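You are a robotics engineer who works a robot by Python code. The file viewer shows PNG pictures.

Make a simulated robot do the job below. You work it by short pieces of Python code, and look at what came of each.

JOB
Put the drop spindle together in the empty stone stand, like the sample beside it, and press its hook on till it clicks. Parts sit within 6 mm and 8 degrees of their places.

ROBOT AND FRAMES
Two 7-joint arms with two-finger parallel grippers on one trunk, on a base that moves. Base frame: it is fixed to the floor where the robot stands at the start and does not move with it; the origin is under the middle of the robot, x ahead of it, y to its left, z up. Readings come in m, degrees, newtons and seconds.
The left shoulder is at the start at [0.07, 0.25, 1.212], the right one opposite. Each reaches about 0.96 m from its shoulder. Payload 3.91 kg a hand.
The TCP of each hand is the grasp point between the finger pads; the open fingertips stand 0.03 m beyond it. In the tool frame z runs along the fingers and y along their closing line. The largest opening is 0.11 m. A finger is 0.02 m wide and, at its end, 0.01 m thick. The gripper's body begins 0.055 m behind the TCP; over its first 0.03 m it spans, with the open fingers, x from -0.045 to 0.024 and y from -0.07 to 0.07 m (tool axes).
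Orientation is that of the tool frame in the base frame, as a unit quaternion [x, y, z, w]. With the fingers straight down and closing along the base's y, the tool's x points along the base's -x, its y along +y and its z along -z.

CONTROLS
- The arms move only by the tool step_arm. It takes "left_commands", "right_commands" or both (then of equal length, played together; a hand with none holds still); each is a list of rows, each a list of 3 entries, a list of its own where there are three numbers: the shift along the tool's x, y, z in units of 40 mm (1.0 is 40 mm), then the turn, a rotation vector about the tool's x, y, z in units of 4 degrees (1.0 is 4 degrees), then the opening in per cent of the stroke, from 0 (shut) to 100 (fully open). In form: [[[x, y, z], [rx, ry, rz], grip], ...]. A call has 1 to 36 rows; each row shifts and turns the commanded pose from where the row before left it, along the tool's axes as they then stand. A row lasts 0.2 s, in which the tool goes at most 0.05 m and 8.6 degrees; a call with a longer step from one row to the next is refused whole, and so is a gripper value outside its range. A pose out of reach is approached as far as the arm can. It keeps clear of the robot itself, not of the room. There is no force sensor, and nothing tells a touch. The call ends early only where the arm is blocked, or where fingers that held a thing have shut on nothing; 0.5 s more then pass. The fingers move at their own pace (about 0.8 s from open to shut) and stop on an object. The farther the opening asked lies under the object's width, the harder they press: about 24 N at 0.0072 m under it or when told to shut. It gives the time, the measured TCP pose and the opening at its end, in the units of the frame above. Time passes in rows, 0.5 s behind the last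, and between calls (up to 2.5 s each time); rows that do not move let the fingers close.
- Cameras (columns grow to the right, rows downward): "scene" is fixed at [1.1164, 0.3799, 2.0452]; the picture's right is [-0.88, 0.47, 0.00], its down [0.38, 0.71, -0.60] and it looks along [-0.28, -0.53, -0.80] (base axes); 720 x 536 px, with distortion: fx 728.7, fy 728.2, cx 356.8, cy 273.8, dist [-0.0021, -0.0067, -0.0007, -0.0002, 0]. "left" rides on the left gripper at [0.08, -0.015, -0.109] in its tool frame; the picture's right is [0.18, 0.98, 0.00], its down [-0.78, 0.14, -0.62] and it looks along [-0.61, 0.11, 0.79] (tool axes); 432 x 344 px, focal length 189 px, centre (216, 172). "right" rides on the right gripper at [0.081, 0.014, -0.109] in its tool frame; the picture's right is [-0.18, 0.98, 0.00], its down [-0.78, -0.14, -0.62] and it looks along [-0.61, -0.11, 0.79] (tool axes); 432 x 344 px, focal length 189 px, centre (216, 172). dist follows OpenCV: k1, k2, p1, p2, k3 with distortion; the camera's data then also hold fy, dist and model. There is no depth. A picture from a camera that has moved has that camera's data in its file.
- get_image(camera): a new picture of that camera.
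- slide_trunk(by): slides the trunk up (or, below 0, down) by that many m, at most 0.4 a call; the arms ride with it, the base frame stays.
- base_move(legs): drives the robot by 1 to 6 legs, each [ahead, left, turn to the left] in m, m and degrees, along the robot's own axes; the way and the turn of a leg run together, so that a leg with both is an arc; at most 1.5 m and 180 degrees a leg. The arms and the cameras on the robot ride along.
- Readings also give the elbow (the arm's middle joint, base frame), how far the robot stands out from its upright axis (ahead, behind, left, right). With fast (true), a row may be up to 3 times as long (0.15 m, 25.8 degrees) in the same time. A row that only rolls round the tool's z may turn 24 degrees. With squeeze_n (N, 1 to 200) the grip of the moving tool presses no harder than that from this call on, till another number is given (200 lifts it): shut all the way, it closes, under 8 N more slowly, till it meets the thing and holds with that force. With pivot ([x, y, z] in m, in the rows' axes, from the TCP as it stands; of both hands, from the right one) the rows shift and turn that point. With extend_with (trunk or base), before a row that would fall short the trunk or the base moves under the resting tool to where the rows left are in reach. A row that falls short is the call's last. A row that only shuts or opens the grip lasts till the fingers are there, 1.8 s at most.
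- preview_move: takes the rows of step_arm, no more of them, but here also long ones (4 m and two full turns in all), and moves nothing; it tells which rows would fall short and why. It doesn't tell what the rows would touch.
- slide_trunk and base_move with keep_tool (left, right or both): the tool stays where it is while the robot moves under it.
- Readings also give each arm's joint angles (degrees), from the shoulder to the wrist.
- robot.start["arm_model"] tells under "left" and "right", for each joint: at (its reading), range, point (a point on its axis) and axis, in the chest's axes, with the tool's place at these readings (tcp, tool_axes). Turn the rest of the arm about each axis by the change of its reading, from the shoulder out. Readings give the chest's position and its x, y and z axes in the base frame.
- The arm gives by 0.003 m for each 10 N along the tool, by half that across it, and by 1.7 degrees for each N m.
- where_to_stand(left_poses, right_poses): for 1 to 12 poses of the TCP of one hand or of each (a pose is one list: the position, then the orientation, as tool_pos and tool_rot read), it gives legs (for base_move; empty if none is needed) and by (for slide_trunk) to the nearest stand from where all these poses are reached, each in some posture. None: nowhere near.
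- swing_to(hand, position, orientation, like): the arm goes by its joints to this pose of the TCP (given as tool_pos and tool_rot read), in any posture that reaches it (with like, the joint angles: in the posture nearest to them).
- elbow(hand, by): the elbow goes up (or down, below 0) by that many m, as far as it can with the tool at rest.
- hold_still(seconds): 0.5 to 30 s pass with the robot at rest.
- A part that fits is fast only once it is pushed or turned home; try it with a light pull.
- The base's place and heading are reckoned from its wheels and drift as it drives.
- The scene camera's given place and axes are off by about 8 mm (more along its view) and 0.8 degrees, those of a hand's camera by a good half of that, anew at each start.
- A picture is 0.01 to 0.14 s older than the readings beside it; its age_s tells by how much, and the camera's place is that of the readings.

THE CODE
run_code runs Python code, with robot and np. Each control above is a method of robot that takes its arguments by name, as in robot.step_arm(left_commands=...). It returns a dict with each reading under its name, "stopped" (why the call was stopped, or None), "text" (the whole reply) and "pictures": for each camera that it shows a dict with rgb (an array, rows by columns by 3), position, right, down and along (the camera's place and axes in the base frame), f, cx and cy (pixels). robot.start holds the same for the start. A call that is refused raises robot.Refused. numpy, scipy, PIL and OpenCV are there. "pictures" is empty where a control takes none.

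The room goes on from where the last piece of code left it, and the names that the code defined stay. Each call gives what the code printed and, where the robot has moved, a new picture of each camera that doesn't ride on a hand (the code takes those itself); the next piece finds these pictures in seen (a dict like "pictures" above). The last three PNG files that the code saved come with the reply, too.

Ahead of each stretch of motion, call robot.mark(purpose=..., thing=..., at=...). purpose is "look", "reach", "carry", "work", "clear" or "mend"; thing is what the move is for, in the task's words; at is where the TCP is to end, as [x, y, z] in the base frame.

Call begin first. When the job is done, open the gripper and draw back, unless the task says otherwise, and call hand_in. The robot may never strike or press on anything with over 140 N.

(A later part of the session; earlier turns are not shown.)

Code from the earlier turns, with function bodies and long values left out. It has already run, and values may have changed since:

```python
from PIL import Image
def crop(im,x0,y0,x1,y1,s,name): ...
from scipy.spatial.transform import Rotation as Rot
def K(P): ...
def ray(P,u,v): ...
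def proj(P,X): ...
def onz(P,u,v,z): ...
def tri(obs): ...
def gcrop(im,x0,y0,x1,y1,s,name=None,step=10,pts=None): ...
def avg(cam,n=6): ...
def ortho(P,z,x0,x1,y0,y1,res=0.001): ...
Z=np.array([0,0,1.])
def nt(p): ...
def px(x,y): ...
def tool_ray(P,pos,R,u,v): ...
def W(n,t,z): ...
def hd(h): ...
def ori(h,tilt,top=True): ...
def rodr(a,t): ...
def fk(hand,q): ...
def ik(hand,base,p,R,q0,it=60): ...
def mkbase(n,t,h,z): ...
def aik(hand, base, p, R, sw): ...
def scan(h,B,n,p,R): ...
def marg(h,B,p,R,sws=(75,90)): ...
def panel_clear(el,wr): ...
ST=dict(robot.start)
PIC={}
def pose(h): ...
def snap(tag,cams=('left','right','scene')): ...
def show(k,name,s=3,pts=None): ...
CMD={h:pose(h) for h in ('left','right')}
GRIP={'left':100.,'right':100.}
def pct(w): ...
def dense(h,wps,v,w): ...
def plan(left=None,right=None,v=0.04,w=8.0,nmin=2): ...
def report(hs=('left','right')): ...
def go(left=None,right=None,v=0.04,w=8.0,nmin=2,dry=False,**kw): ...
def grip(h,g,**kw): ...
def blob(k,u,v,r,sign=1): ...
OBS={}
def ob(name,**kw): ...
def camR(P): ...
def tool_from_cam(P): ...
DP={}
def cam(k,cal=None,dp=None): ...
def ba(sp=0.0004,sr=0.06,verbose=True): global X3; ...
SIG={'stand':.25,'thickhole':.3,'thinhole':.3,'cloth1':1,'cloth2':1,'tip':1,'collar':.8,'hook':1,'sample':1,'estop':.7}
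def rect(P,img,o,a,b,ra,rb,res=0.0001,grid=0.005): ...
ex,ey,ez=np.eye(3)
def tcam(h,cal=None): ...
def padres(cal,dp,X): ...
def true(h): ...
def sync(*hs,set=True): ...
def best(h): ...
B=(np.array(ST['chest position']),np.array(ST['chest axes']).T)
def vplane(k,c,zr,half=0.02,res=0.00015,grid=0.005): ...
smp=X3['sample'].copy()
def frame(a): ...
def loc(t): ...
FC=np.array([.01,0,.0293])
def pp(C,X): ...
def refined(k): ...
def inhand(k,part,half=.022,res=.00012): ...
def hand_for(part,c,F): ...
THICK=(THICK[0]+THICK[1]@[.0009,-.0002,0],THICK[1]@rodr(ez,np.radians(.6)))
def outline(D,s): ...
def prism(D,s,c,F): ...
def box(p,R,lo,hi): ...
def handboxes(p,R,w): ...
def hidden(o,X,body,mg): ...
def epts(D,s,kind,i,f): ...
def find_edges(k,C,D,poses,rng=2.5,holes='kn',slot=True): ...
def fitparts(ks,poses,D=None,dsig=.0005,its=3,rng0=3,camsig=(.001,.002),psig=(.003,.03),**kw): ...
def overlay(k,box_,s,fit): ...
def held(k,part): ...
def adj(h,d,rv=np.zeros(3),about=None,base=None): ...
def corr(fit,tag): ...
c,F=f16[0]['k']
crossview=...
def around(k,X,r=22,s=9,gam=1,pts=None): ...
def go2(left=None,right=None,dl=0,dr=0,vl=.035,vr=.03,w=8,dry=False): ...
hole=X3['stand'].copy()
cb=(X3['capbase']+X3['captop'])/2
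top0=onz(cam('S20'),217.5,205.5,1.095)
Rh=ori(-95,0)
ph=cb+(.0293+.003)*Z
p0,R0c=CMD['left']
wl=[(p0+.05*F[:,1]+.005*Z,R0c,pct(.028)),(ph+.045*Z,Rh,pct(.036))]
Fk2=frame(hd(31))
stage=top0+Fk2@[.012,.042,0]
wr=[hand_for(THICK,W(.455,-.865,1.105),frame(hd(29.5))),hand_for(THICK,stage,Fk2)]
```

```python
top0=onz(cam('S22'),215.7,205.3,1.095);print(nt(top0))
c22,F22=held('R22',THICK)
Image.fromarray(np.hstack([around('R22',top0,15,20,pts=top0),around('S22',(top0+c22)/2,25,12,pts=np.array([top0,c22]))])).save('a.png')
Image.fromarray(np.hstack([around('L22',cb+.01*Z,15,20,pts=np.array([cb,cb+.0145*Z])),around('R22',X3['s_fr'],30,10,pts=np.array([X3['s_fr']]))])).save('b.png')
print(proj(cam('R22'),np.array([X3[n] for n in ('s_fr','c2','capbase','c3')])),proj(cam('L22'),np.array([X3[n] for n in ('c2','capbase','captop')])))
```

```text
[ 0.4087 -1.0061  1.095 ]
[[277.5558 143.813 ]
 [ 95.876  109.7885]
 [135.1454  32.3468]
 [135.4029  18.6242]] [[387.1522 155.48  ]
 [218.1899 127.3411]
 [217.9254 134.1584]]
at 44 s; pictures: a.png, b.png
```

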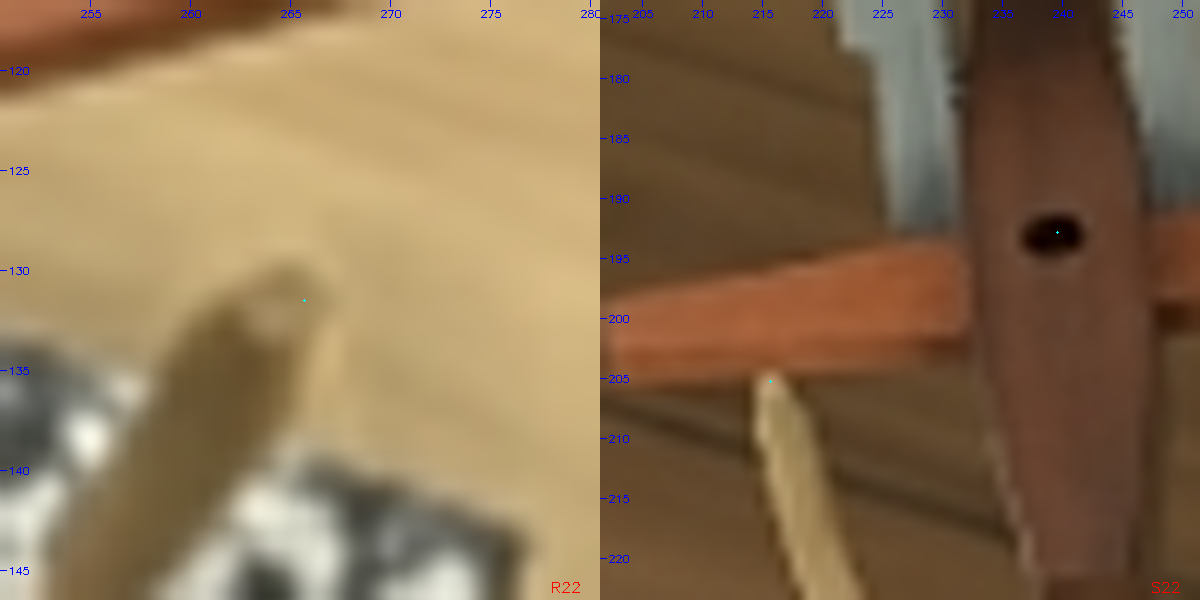

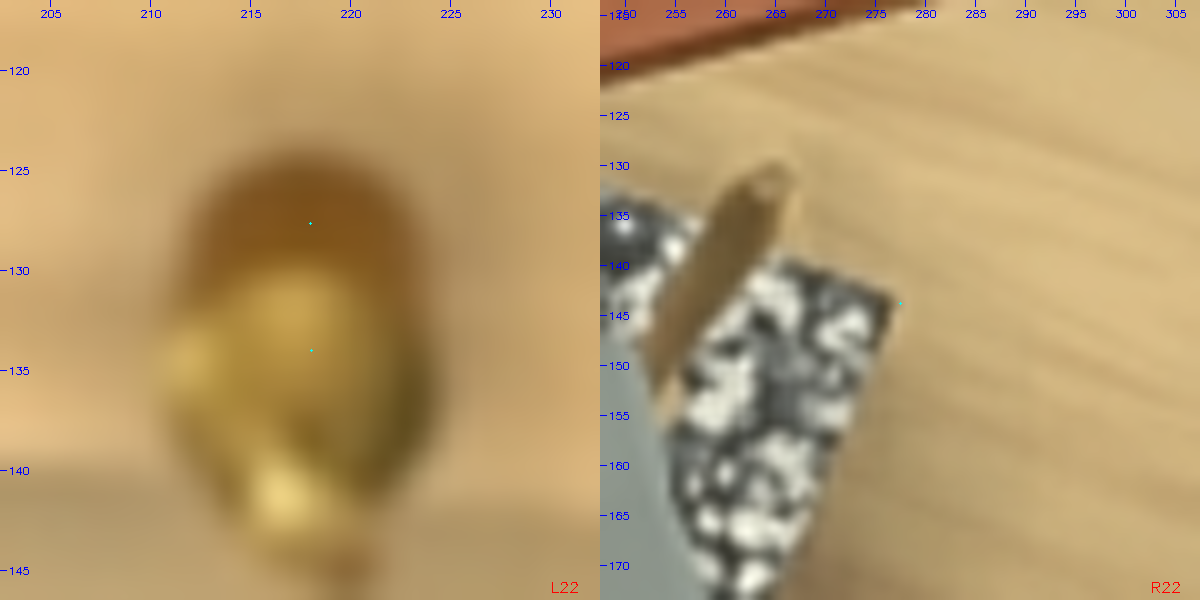

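```python
X,e=tri([(cam('R22'),264.8,131.5),(cam('S22'),216.1,205.3)]);print(nt(X),e,nt(onz(cam('R22'),264.8,131.5,1.095)),nt(c22))
top=onz(cam('R22'),264.8,131.5,(X[2]+1.095)/2);print('top',nt(top),1000*nt(top-hole))
pL,RL=tool_from_cam(PIC['L22'])
a=onz(cam('L22'),217.6,129.4,.884);b=onz(cam('L22'),217.4,135.7,.8985);print(nt(a),nt(b),nt(cb),nt(pL))
cbL=(a+b)/2;cbL[2]=.884
print(np.degrees(Rot.from_matrix(Fk2.T@F22).as_rotvec()))
Image.fromarray(inhand('R22',THICK)).save('a.png')
```

```text
[ 0.4084 -1.0053  1.095 ] [array([ 0.1, -0. ]), array([0., 0.])] [ 0.4084 -1.0053  1.095 ] [ 0.396  -0.9593  1.1325]
top [ 0.4084 -1.0053  1.095 ] [ -0.9054  -4.4384 179.7217]
[ 0.5809 -0.6516  0.884 ] [ 0.5811 -0.6517  0.8985] [ 0.5806 -0.6536  0.884 ] [ 0.5816 -0.6549  0.9611]
[ 0.1348  0.1438 -0.129 ]
at 44 s; pictures: a.png
```

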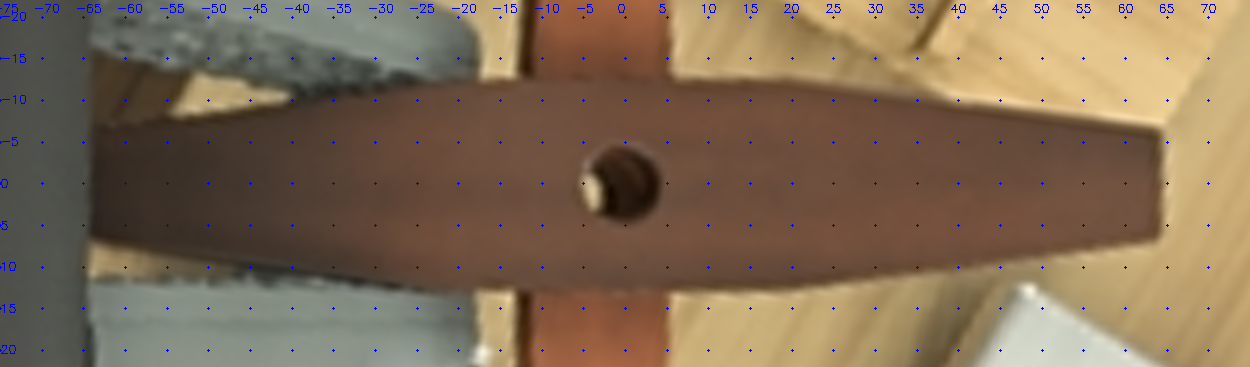

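```python
d=top-c22+.0004*F22[:,0];dxy=d*[1,1,0]
wr=[adj('right',dxy*.97-.006*Z),adj('right',dxy-.014*Z),adj('right',dxy+(1.108-c22[2])*Z)]
wl=[adj('left',cbL+.0323*Z-pL)+(pct(.03),)]
if go(wl,wr,v=.014):
    snap('23');sync('left','right',set=False)
    c23,F23=held('R23',THICK)
    Image.fromarray(np.hstack([around('R23',c23,15,20,gam=.7),around('S23',top-.03*Z,50,6,pts=np.array([top,c23]))])).save('a.png')
    Image.fromarray(np.vstack([inhand('R22',THICK,.016),inhand('R23',THICK,.016),crossview('R23')])).save('b.png')
    def capview(k): 
        C=tcam('left');d=np.array([-C['position'][0],-C['position'][1],0]);d/=np.linalg.norm(d)
        return rect(C,PIC[k]['rgb'],0*ez,np.cross(d,-ez),ez,(-.025,.025),(-.005,.06),res=.0001)
    Image.fromarray(np.hstack([capview('L23')[:650]]+[vplane(k,hole,(0,.195),.02,res=.0003,grid=.01)[:650] for k in ('S22','S23')])).save('c.png')
```

```text
left nt [ 0.58   -0.6514  0.9163] err mm [-0.  -1.1 -0.2] deg [0.12 0.3  0.12] w 0.0302 q [85.4, 39.4, -98.2, 84.4, -92.4, 78.6, -20.1] el [ 0.47 -0.3   1.18]
right nt [ 0.3731 -1.0267  1.1114] err mm [-1.2  0.9  1.6] deg [-0.07  0.24 -0.13] w 0.025 q [70.2, 46.8, -55.5, 99.2, -91.7, 70.5, -13.4] el [-0.08 -1.17  1.12]
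t 45.6 stopped None chest [0.2605, -0.4901, 1.2123] [0.2553, -0.4849, 10.3]
sync left [ 0.581  -0.6526  0.9164] [ 0.97 -2.29 -0.12] [0.12 0.21 0.03]
sync right [ 0.3719 -1.0273  1.1104] [-2.49  0.21  0.62] [ 0.06  0.14 -0.1 ]
S22 right axis nt [-0.6265  0.7794  0.    ]
S23 right axis nt [-0.6265  0.7794  0.    ]
at 46 s; pictures: scene, a.png, b.png, c.png
```

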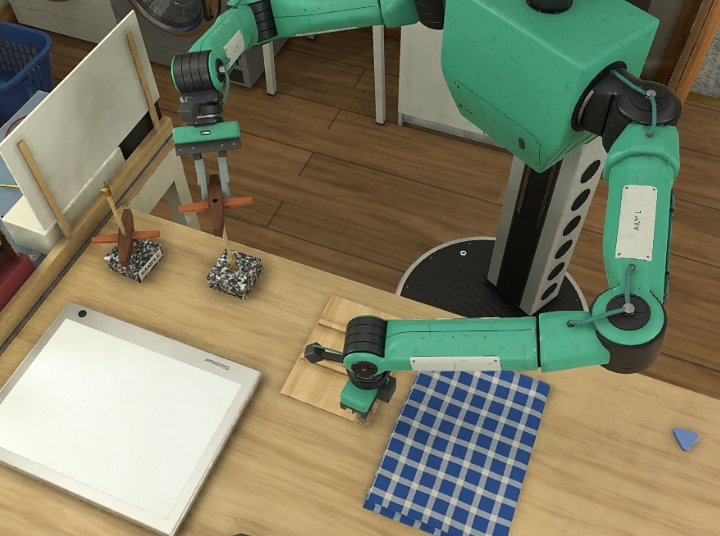

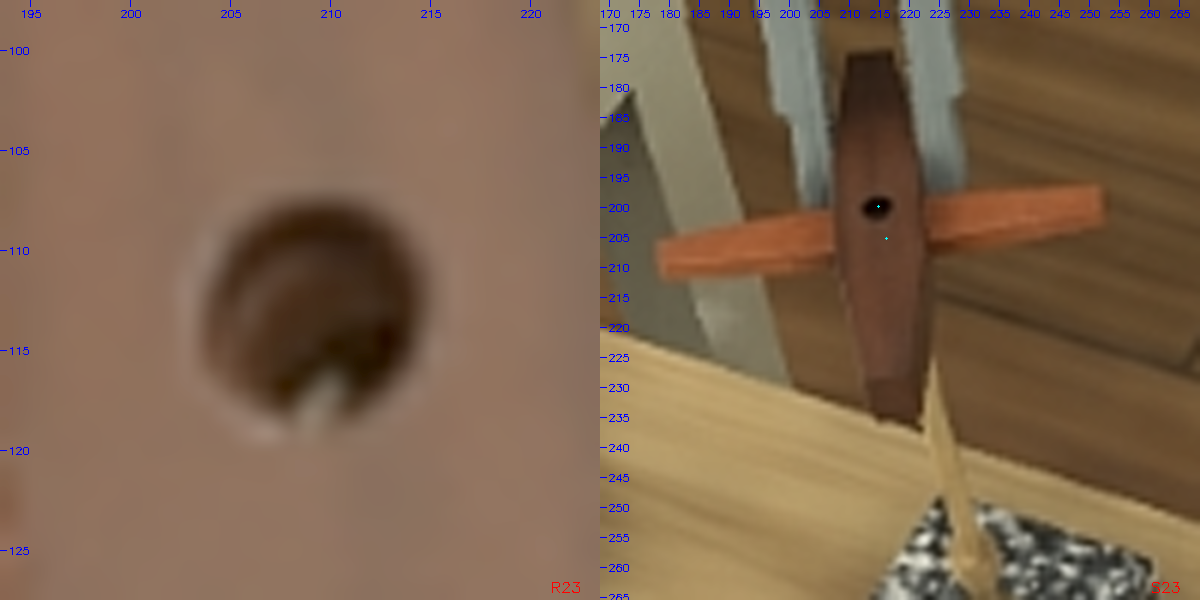

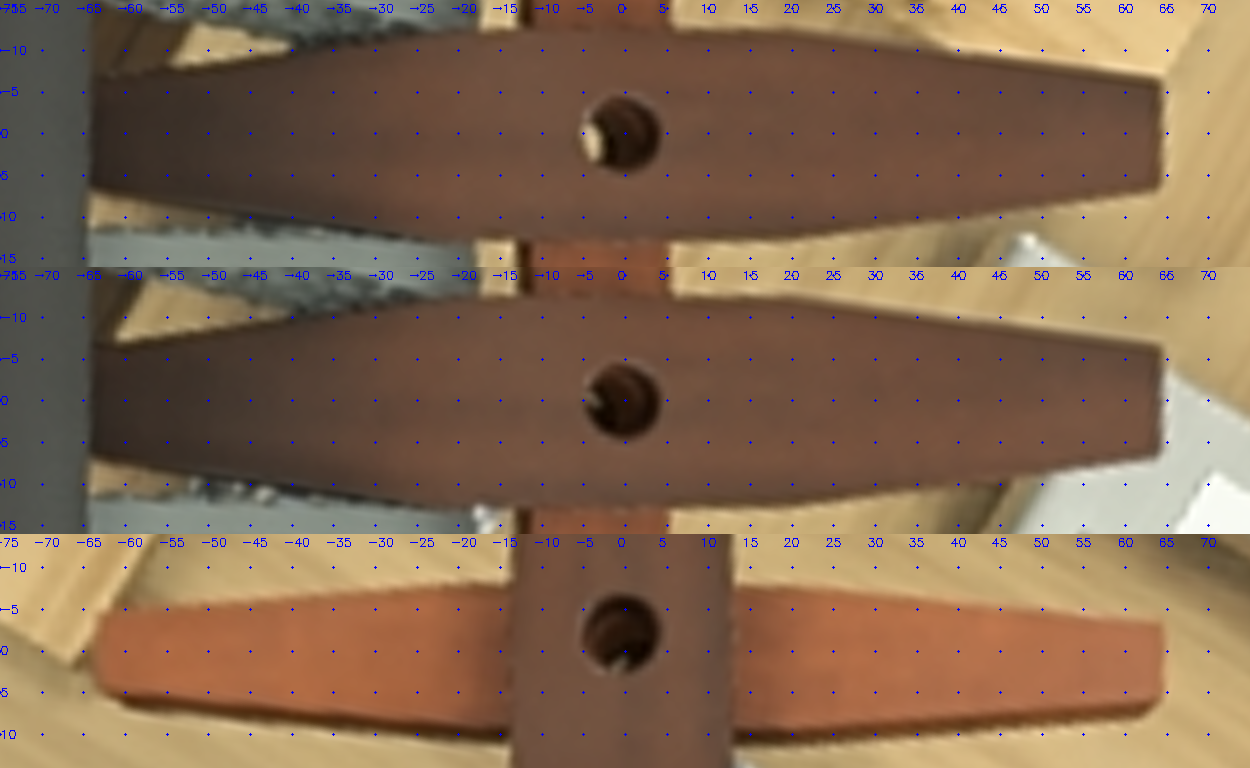

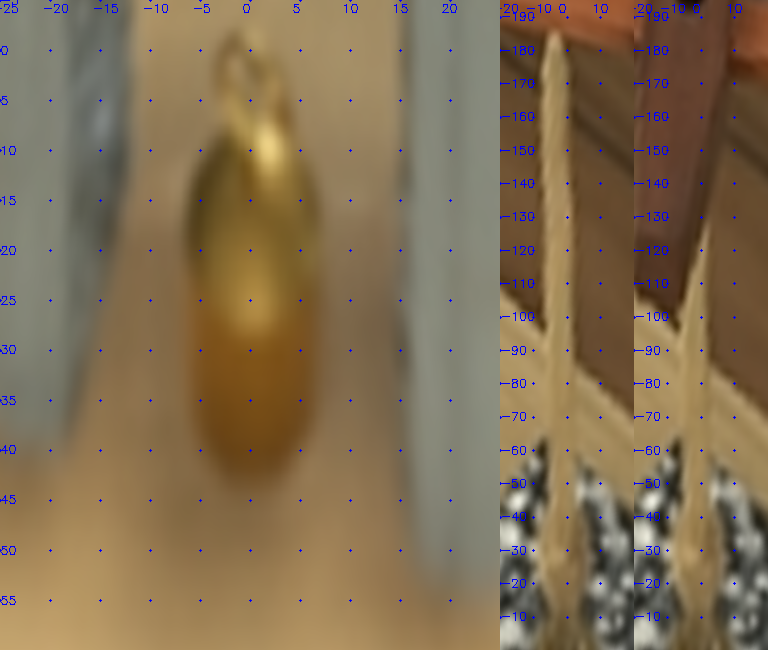

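```python
dax=W(.0020,.0048,0)
wr=[adj('right',dax*.2-.012*Z),adj('right',dax-.034*Z)]
GRIP['left']=0.
if go([CMD['left']+(0.,)],wr,v=.009):
    snap('24');sync('left','right',set=False)
    c24,F24=held('R24',THICK)
    Image.fromarray(np.hstack([around('R24',c24,25,12,gam=.7),around('S24',top-.03*Z,50,6,pts=np.array([top,c24]))])).save('a.png')
    Image.fromarray(np.vstack([inhand('R22',THICK,.016),inhand('R24',THICK,.016),crossview('R24')])).save('b.png')
    Image.fromarray(np.hstack([capview('L24')[:650]]+[vplane(k,hole,(0,.195),.02,res=.0003,grid=.01)[:650] for k in ('S22','S24')])).save('c.png')
    print(nt(c24))
```

```text
left nt [ 0.5795 -0.6503  0.9167] err mm [-0.5 -0.1  0.2] deg [0.08 0.41 0.02] w 0.0129 q [85.4, 39.4, -98.2, 84.3, -92.4, 78.6, -20.2] el [ 0.46 -0.3   1.18]
right nt [ 0.3756 -1.0217  1.0768] err mm [-0.8  1.   1. ] deg [-0.07  0.24 -0.13] w 0.025 q [67.1, 46.7, -56.6, 99.6, -93.8, 67.5, -14.0] el [-0.08 -1.17  1.11]
t 47.2 stopped None chest [0.2604, -0.49, 1.2123] [0.2553, -0.4849, 10.3]
sync left [ 0.5814 -0.6522  0.9165] [ 1.37 -1.96 -0.06] [0.16 0.26 0.03]
sync right [ 0.3735 -1.0227  1.0774] [-2.82  0.08  1.6 ] [-0.01  0.15 -0.09]
S22 right axis nt [-0.6265  0.7794  0.    ]
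S24 right axis nt [-0.6265  0.7794  0.    ]
[ 0.4086 -1.0017  1.074 ]
at 47 s; pictures: scene, a.png, b.png, c.png
```

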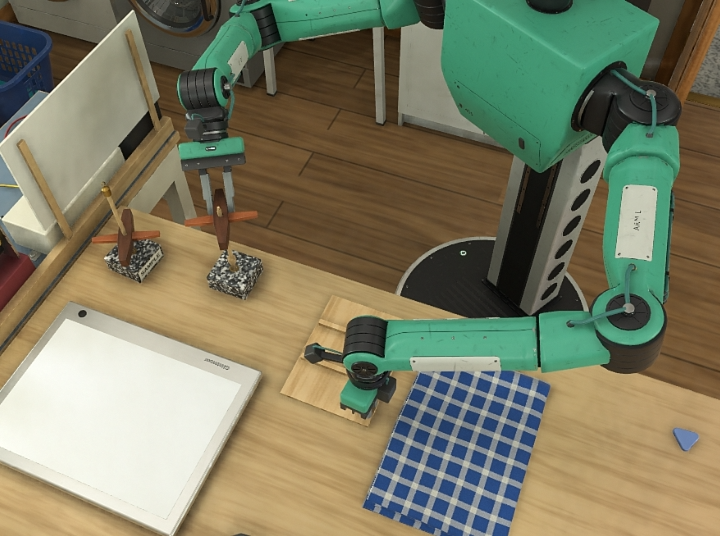

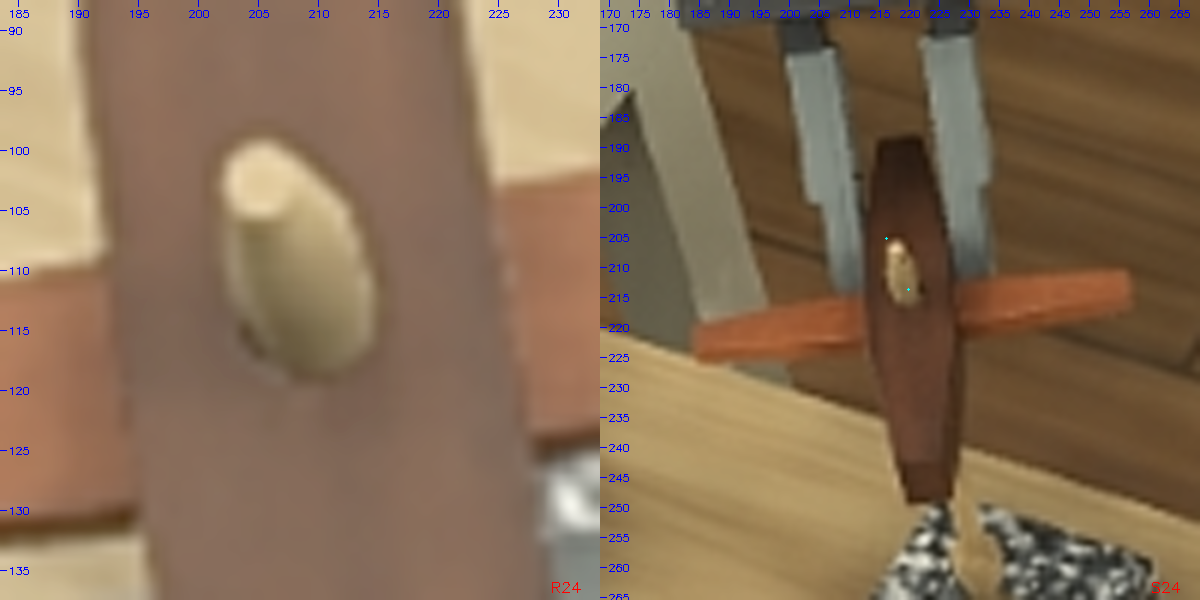

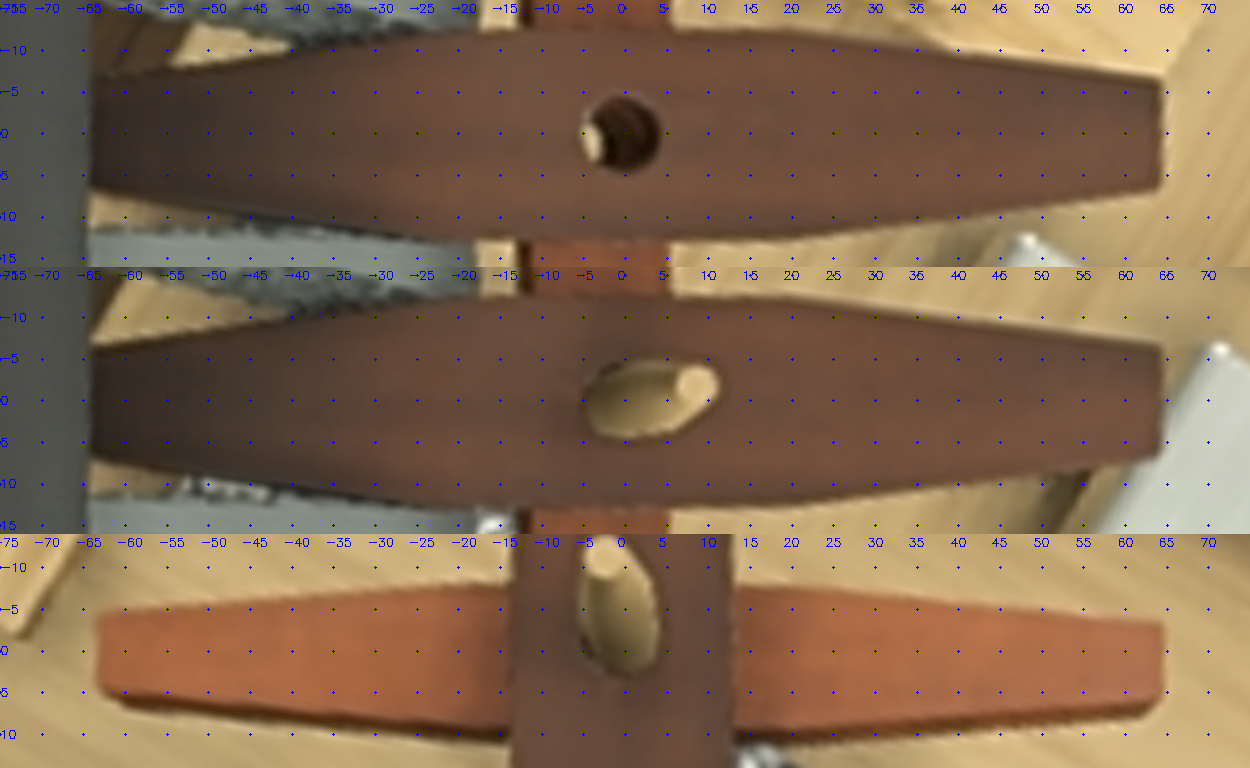

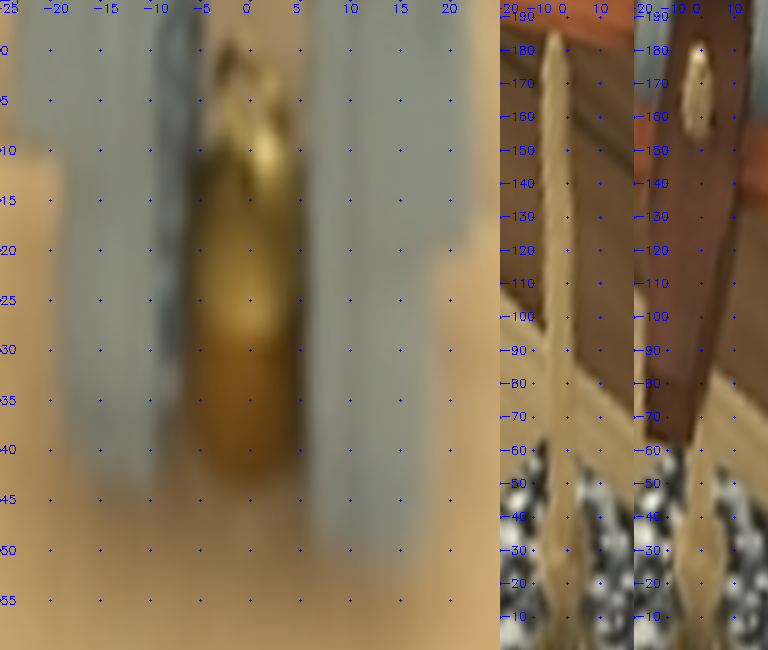

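```python
if go(right=[adj('right',W(.0002,.0002,-.1035))],v=.018):
    snap('25');sync('right',set=False)
    c25,F25=held('R25',THICK);print(nt(c25))
    show('R25','a.png')
    Image.fromarray(np.vstack([inhand('R24',THICK,.016),inhand('R25',THICK,.016),crossview('R25')])).save('b.png')
    smp=X3['sample'].copy();smp[2]=hole[2]
    Image.fromarray(np.hstack([vplane(k,c,(-.02,.21),.04,res=.00025,grid=.01) for k,c in (('S22',hole),('S25',hole),('S25',smp))])).save('c.png')
```

```text
right nt [ 0.3745 -1.0222  0.9745] err mm [-2.1  0.3  2.2] deg [-0.07  0.24 -0.13] w 0.025 q [58.1, 46.6, -59.2, 97.8, -98.4, 58.8, -18.6] el [-0.1  -1.15  1.07]
t 49.1 stopped None chest [0.2604, -0.49, 1.2123] [0.2553, -0.4849, 10.3]
sync right [ 0.3749 -1.0223  0.9739] [-1.7   0.28  1.62] [ 0.07  0.22 -0.15]
[ 0.41   -1.0013  0.9706]
S22 right axis nt [-0.6265  0.7794  0.    ]
S25 right axis nt [-0.6265  0.7794  0.    ]
S25 right axis nt [-0.7593  0.6507  0.    ]
at 49 s; pictures: scene, a.png, b.png, c.png
```

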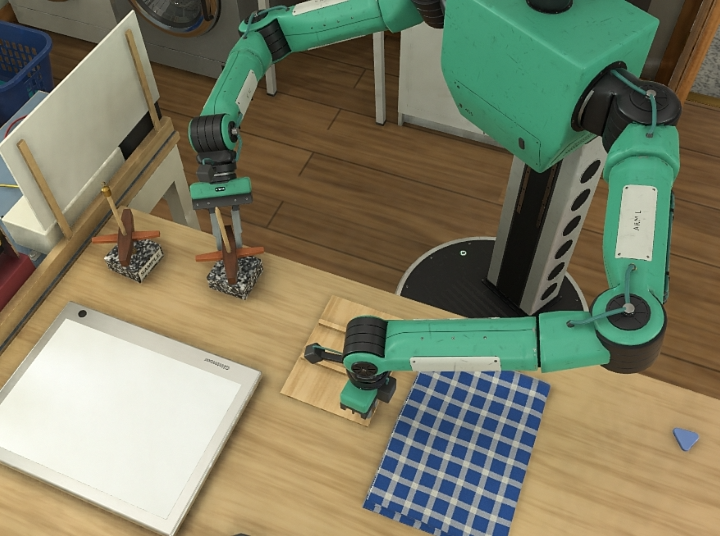

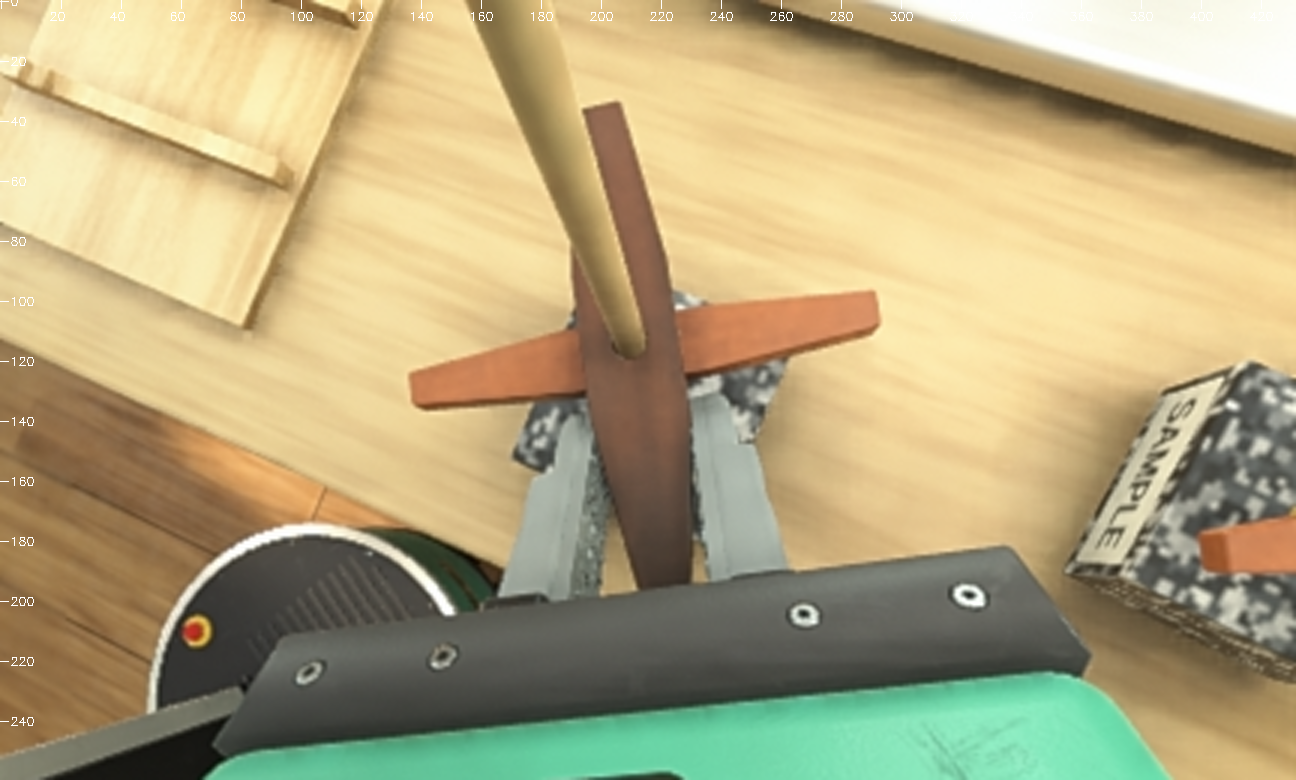

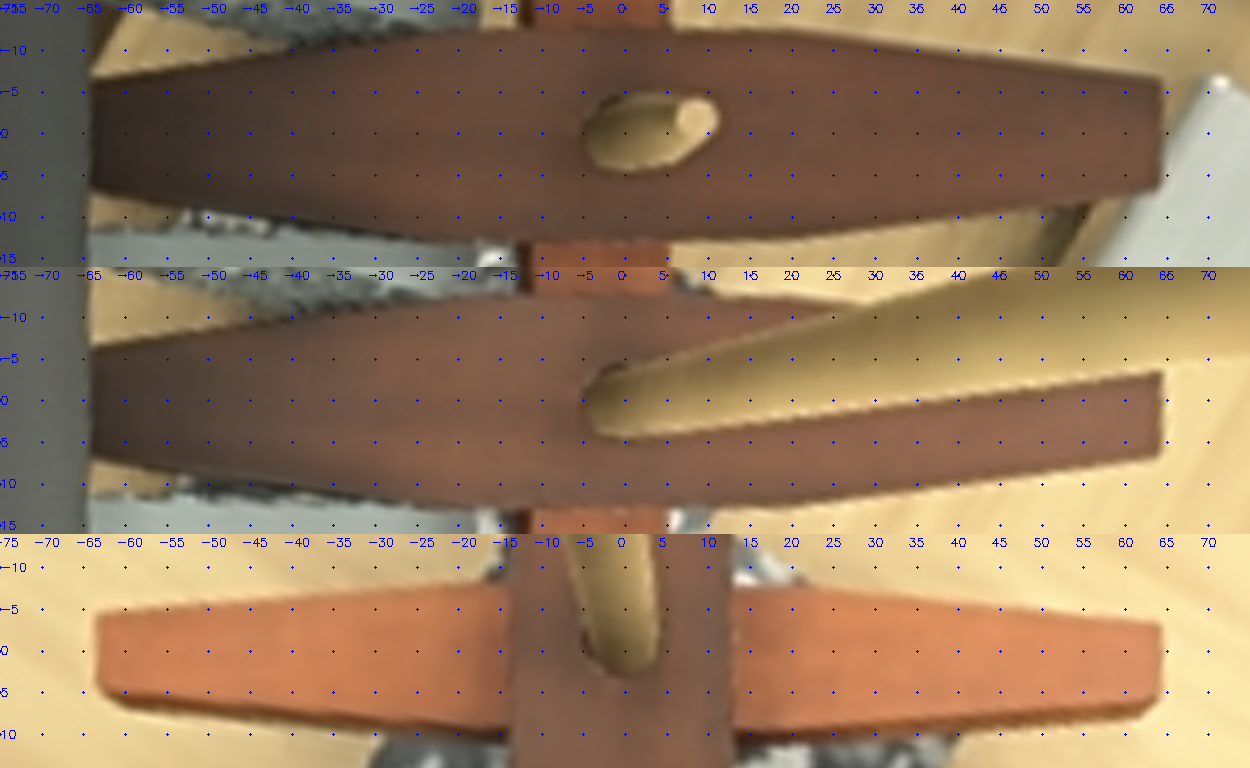

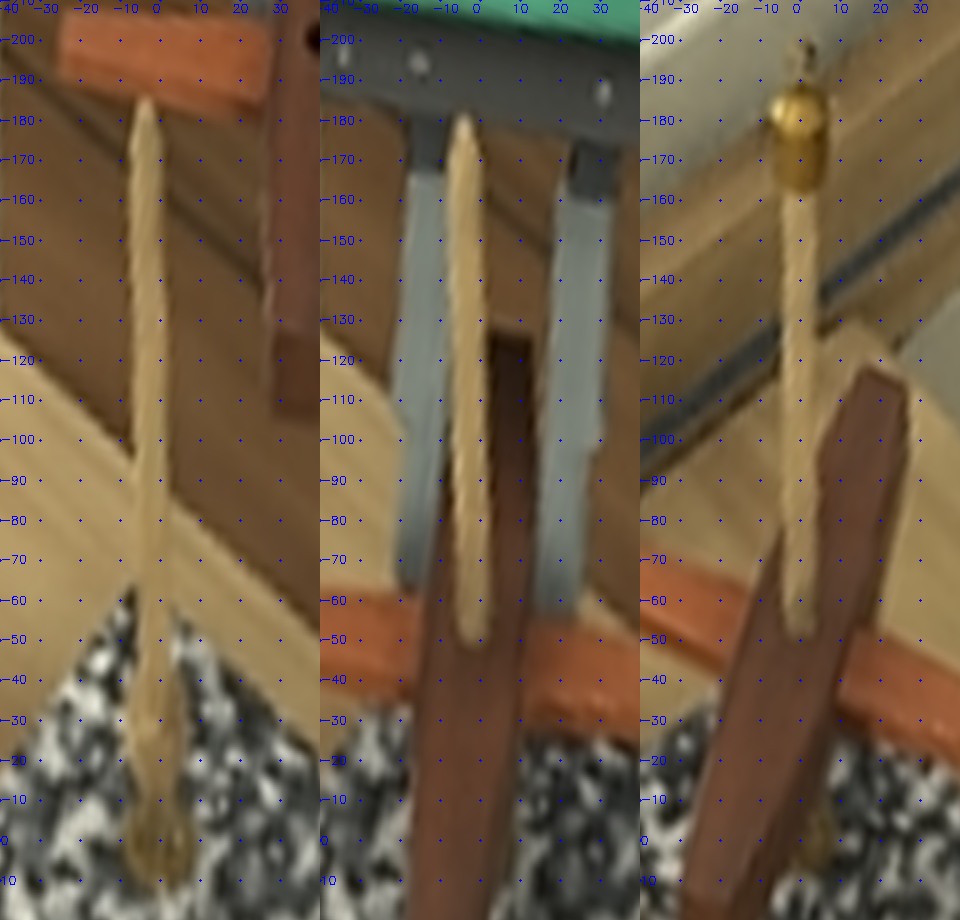

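```python
p0,R0c=CMD['right']
robot.mark(purpose='clear',thing='crossed arms of the spindle',at=p0.tolist())
grip('right',pct(.048))
snap('26',('scene',))
pw=hole-.108*hd(31);pw[2]=1.10
wr=[(p0-.05*R0c[:,2],R0c),(pw,ori(31,55))]
p1,R1c=CMD['left'];pc=hole.copy();pc[2]=1.149;Rc_=ori(-50,0)
wl=[(p1+.04*Z,R1c),(W(.49,-.84,1.125),ori(-68,0)),(pc,Rc_)]
robot.mark(purpose='carry',thing='hook of the spindle',at=(pc-.035*Z).tolist())
if go(wl,wr,v=.036):
    snap('27');sync('left','right',set=False);show('R27','a.png');show('L27','c.png')
    tp=hole.copy();tp[2]=1.095
    Image.fromarray(np.hstack([vplane(k,tp,(-.05,.06),.025,res=.00015,grid=.005) for k in ('L27','R27','S27')])).save('b.png')
```

```text
right nt [ 0.3759 -1.0222  0.9761] err mm [-0.7  0.3  3.8] deg [-0.    0.34  0.01] w 0.0477 q [58.2, 46.5, -59.2, 97.8, -98.3, 58.9, -18.5] el [-0.1  -1.15  1.07]
t 49.8 stopped None chest [0.2603, -0.49, 1.2123] [0.2553, -0.4849, 10.3]
left nt [ 0.412  -1.0029  1.1477] err mm [ 2.6 -2.1 -1.3] deg [-0.08  0.4   0.2 ] w 0.0129 q [102.7, -13.0, -91.8, 39.7, -78.2, 96.4, 32.8] el [ 0.34 -0.64  1.3 ]
right nt [ 0.3158 -1.0567  1.1024] err mm [-1.  -0.2  2.4] deg [ 0.05 -0.01 -0.15] w 0.0477 q [58.6, 58.9, -48.6, 106.5, -81.7, 55.6, -23.7] el [-0.17 -1.18  1.11]
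t 54.1 stopped None chest [0.2595, -0.4904, 1.2112] [0.2553, -0.4849, 10.3]
sync left [ 0.4108 -1.0027  1.149 ] [ 1.43 -1.82 -0.02] [-0.01  0.35  0.26]
sync right [ 0.3152 -1.0558  1.1011] [-1.55  0.66  1.12] [ 0.06 -0.1  -0.02]
L27 right axis nt [0.6369 0.7709 0.    ]
R27 right axis nt [ 0.5872 -0.8095  0.    ]
S27 right axis nt [-0.6265  0.7794  0.    ]
at 54 s; pictures: scene, a.png, c.png, b.png
```

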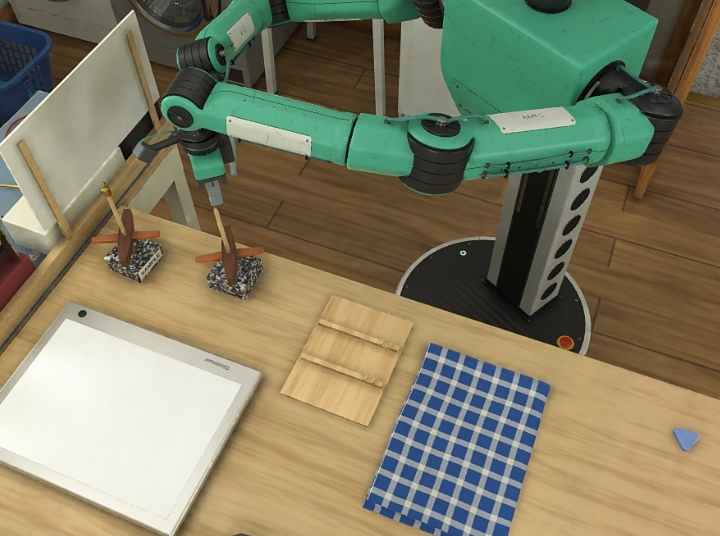

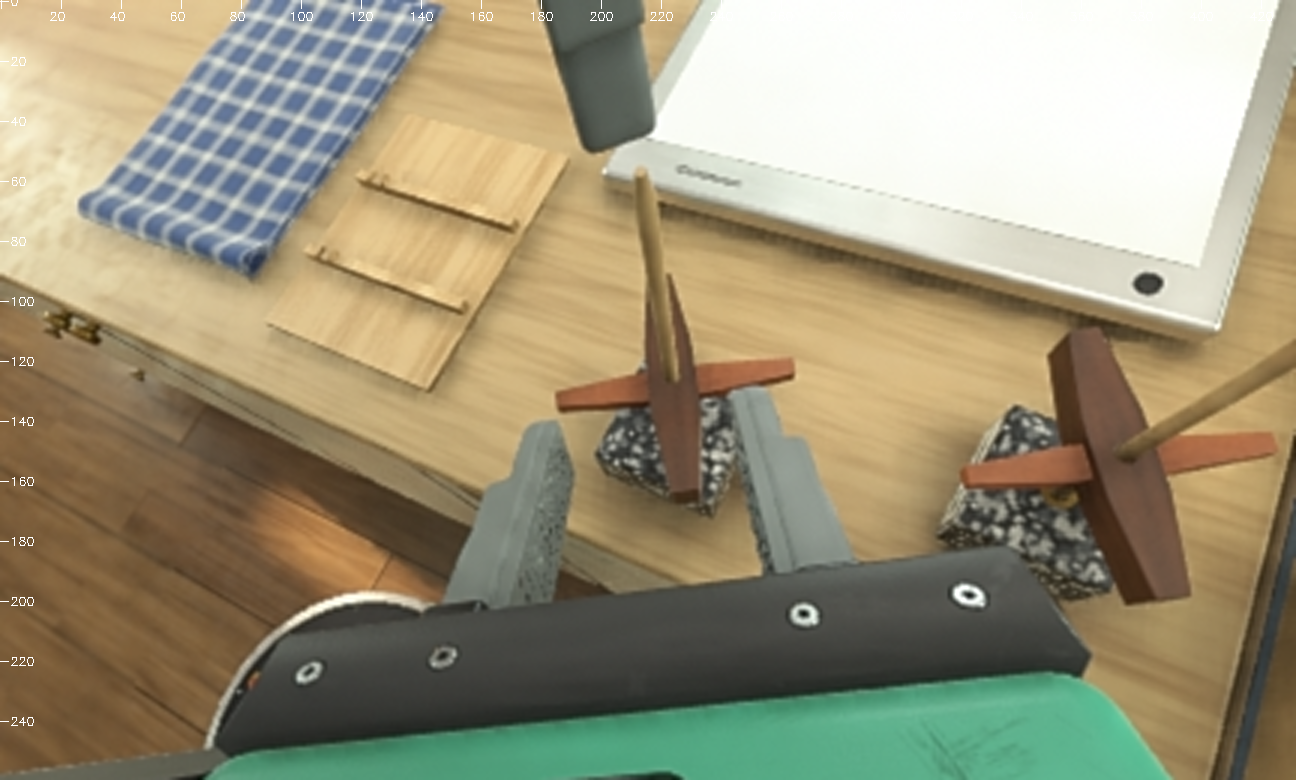

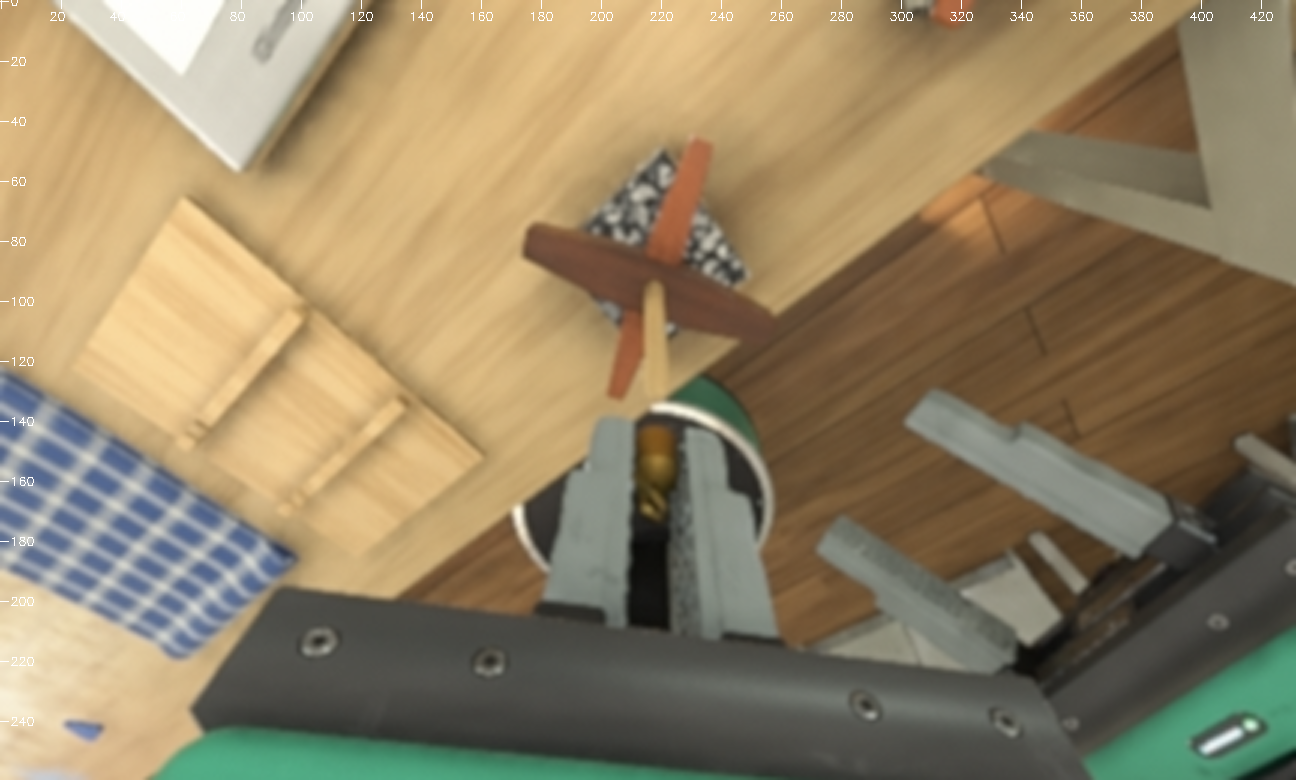

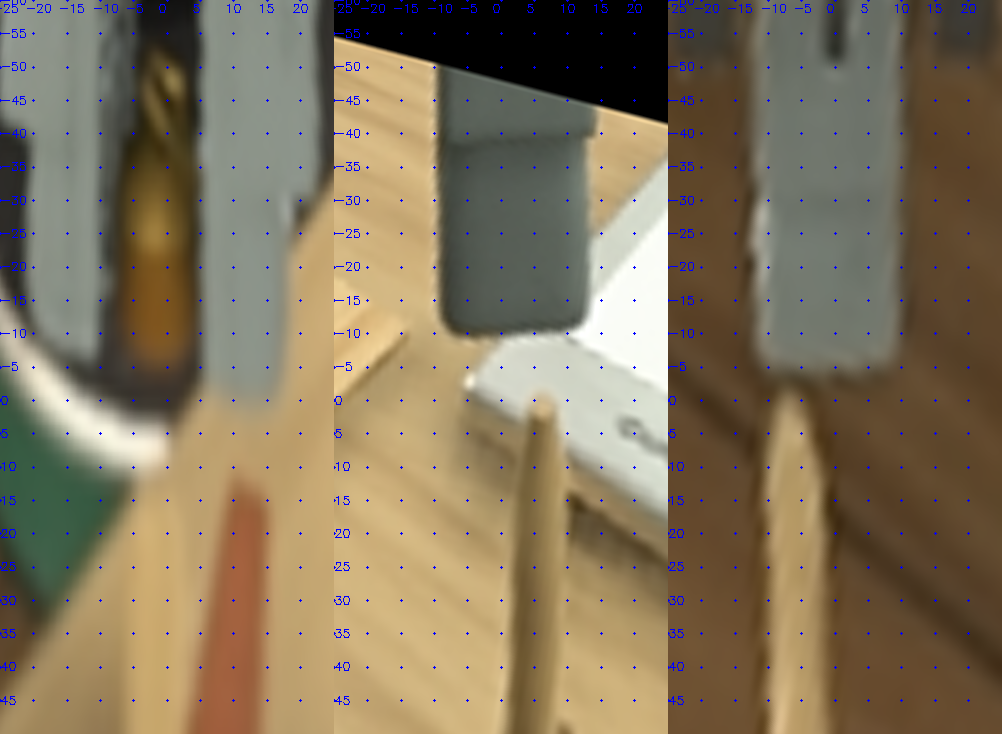

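```python
d=W(.0036,-.0043,0)
if go(left=[adj('left',d-.012*Z),adj('left',d-.027*Z)],v=.009):
    snap('28');sync('left',set=False)
    Image.fromarray(np.hstack([vplane(k,tp,(-.06,.05),.025,res=.00015,grid=.005) for k in ('L28','R28','S28')])).save('b.png')
    Image.fromarray(np.hstack([capview(k) for k in ('L24','L27','L28')])).save('a.png')
```

```text
left nt [ 0.4129 -1.0058  1.1229] err mm [-0.1 -0.6  0.9] deg [ 0.16  0.16 -0.03] w 0.0129 q [100.7, -13.3, -92.8, 39.4, -79.3, 94.5, 32.3] el [ 0.34 -0.64  1.28]
t 55.5 stopped None chest [0.2596, -0.4908, 1.2112] [0.2553, -0.4849, 10.3]
sync left [ 0.4132 -1.0063  1.1233] [ 0.23 -1.1   1.35] [0.11 0.22 0.03]
L28 right axis nt [ 0.6529  0.7574 -0.    ]
R28 right axis nt [ 0.5882 -0.8087  0.    ]
S28 right axis nt [-0.6265  0.7794  0.    ]
at 56 s; pictures: scene, b.png, a.png
```

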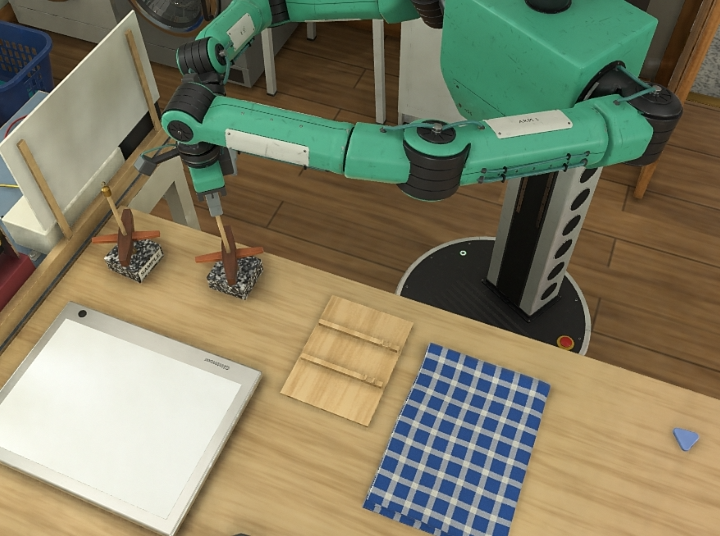

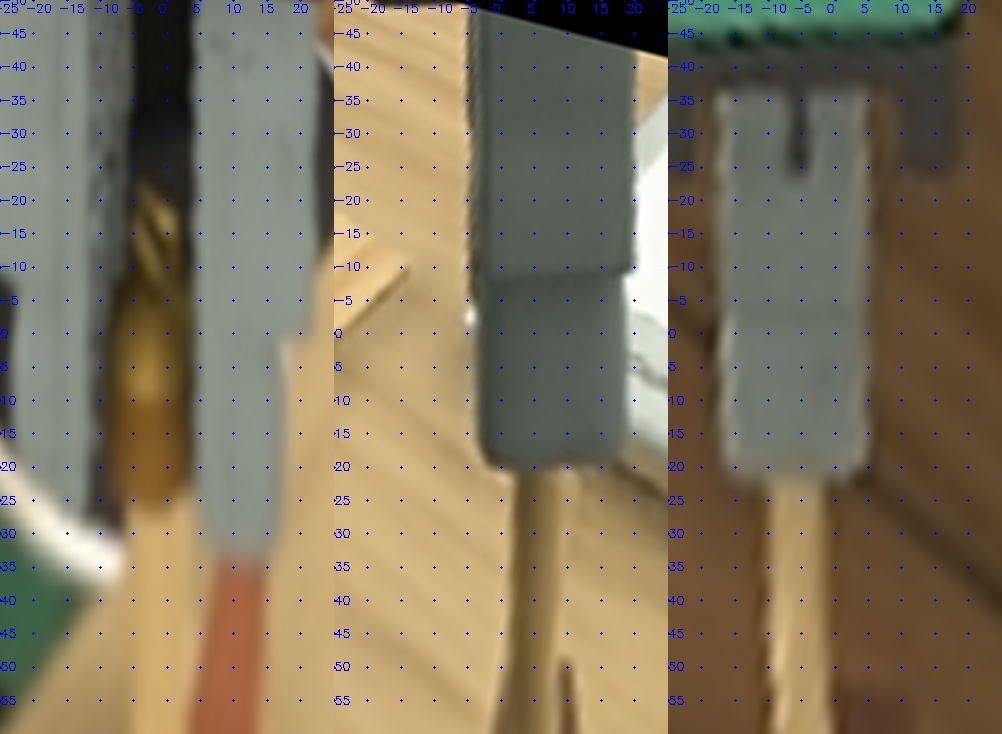

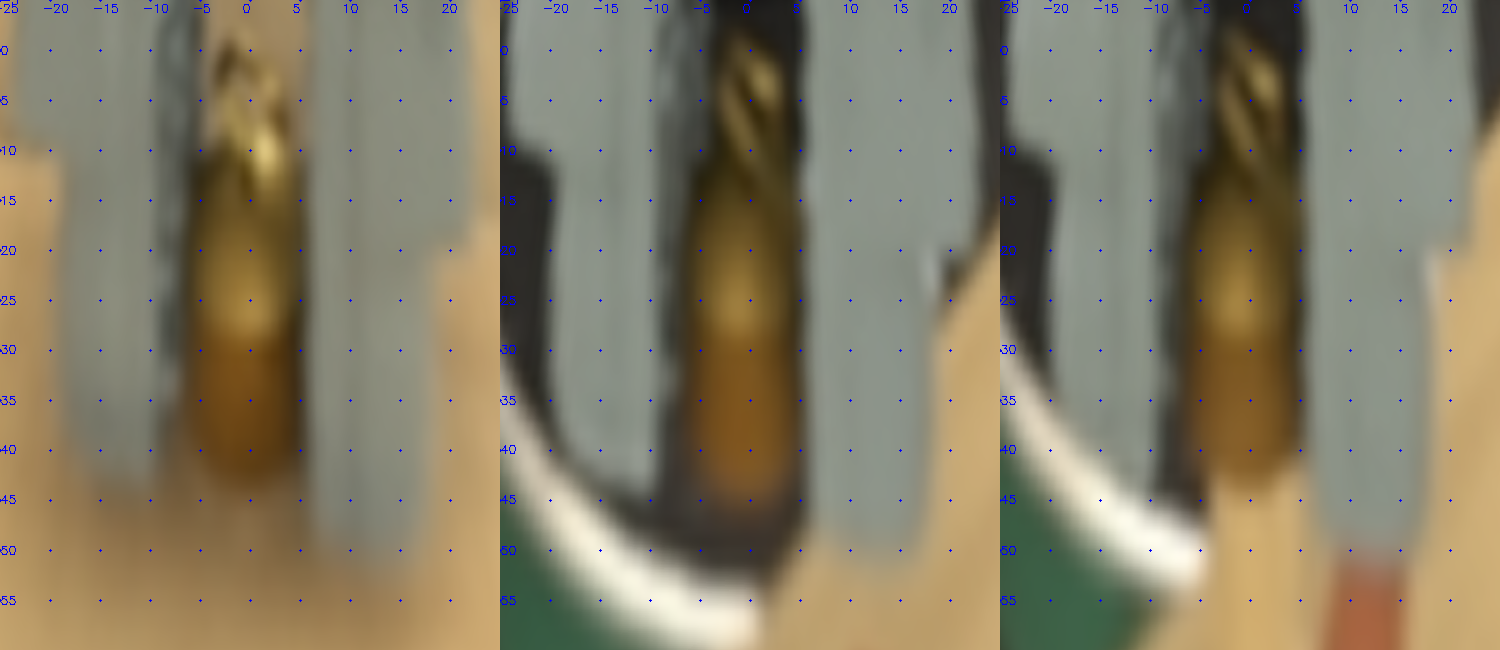

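```python
robot.mark(purpose='work',thing='hook of the spindle',at=[hole[0],hole[1],1.114])
if go(left=[adj('left',W(-.0003,.0008,-.0045)),adj('left',W(-.0024,.0056,-.0095))],v=.004):
    snap('29');sync('left',set=False)
    Image.fromarray(np.hstack([vplane(k,tp,(-.06,.05),.025,res=.00015,grid=.005) for k in ('L29','R29','S29')])).save('b.png')
    Image.fromarray(np.hstack([capview(k) for k in ('L28','L29')])).save('a.png')
```

```text
left nt [ 0.4111 -1.0002  1.1151] err mm [ 0.6 -0.6  2.6] deg [-0.    0.16 -0.14] w 0.0128 q [100.1, -11.7, -93.0, 42.8, -79.4, 93.6, 34.0] el [ 0.35 -0.63  1.28]
t 56.7 stopped None chest [0.2591, -0.4907, 1.2113] [0.2553, -0.4849, 10.3]
sync left [ 0.4112 -1.0018  1.1145] [ 0.64 -2.26  1.98] [-0.03  0.19 -0.12]
L29 right axis nt [0.6353 0.7723 0.    ]
R29 right axis nt [ 0.5862 -0.8102  0.    ]
S29 right axis nt [-0.6265  0.7794  0.    ]
at 57 s; pictures: scene, b.png, a.png
```

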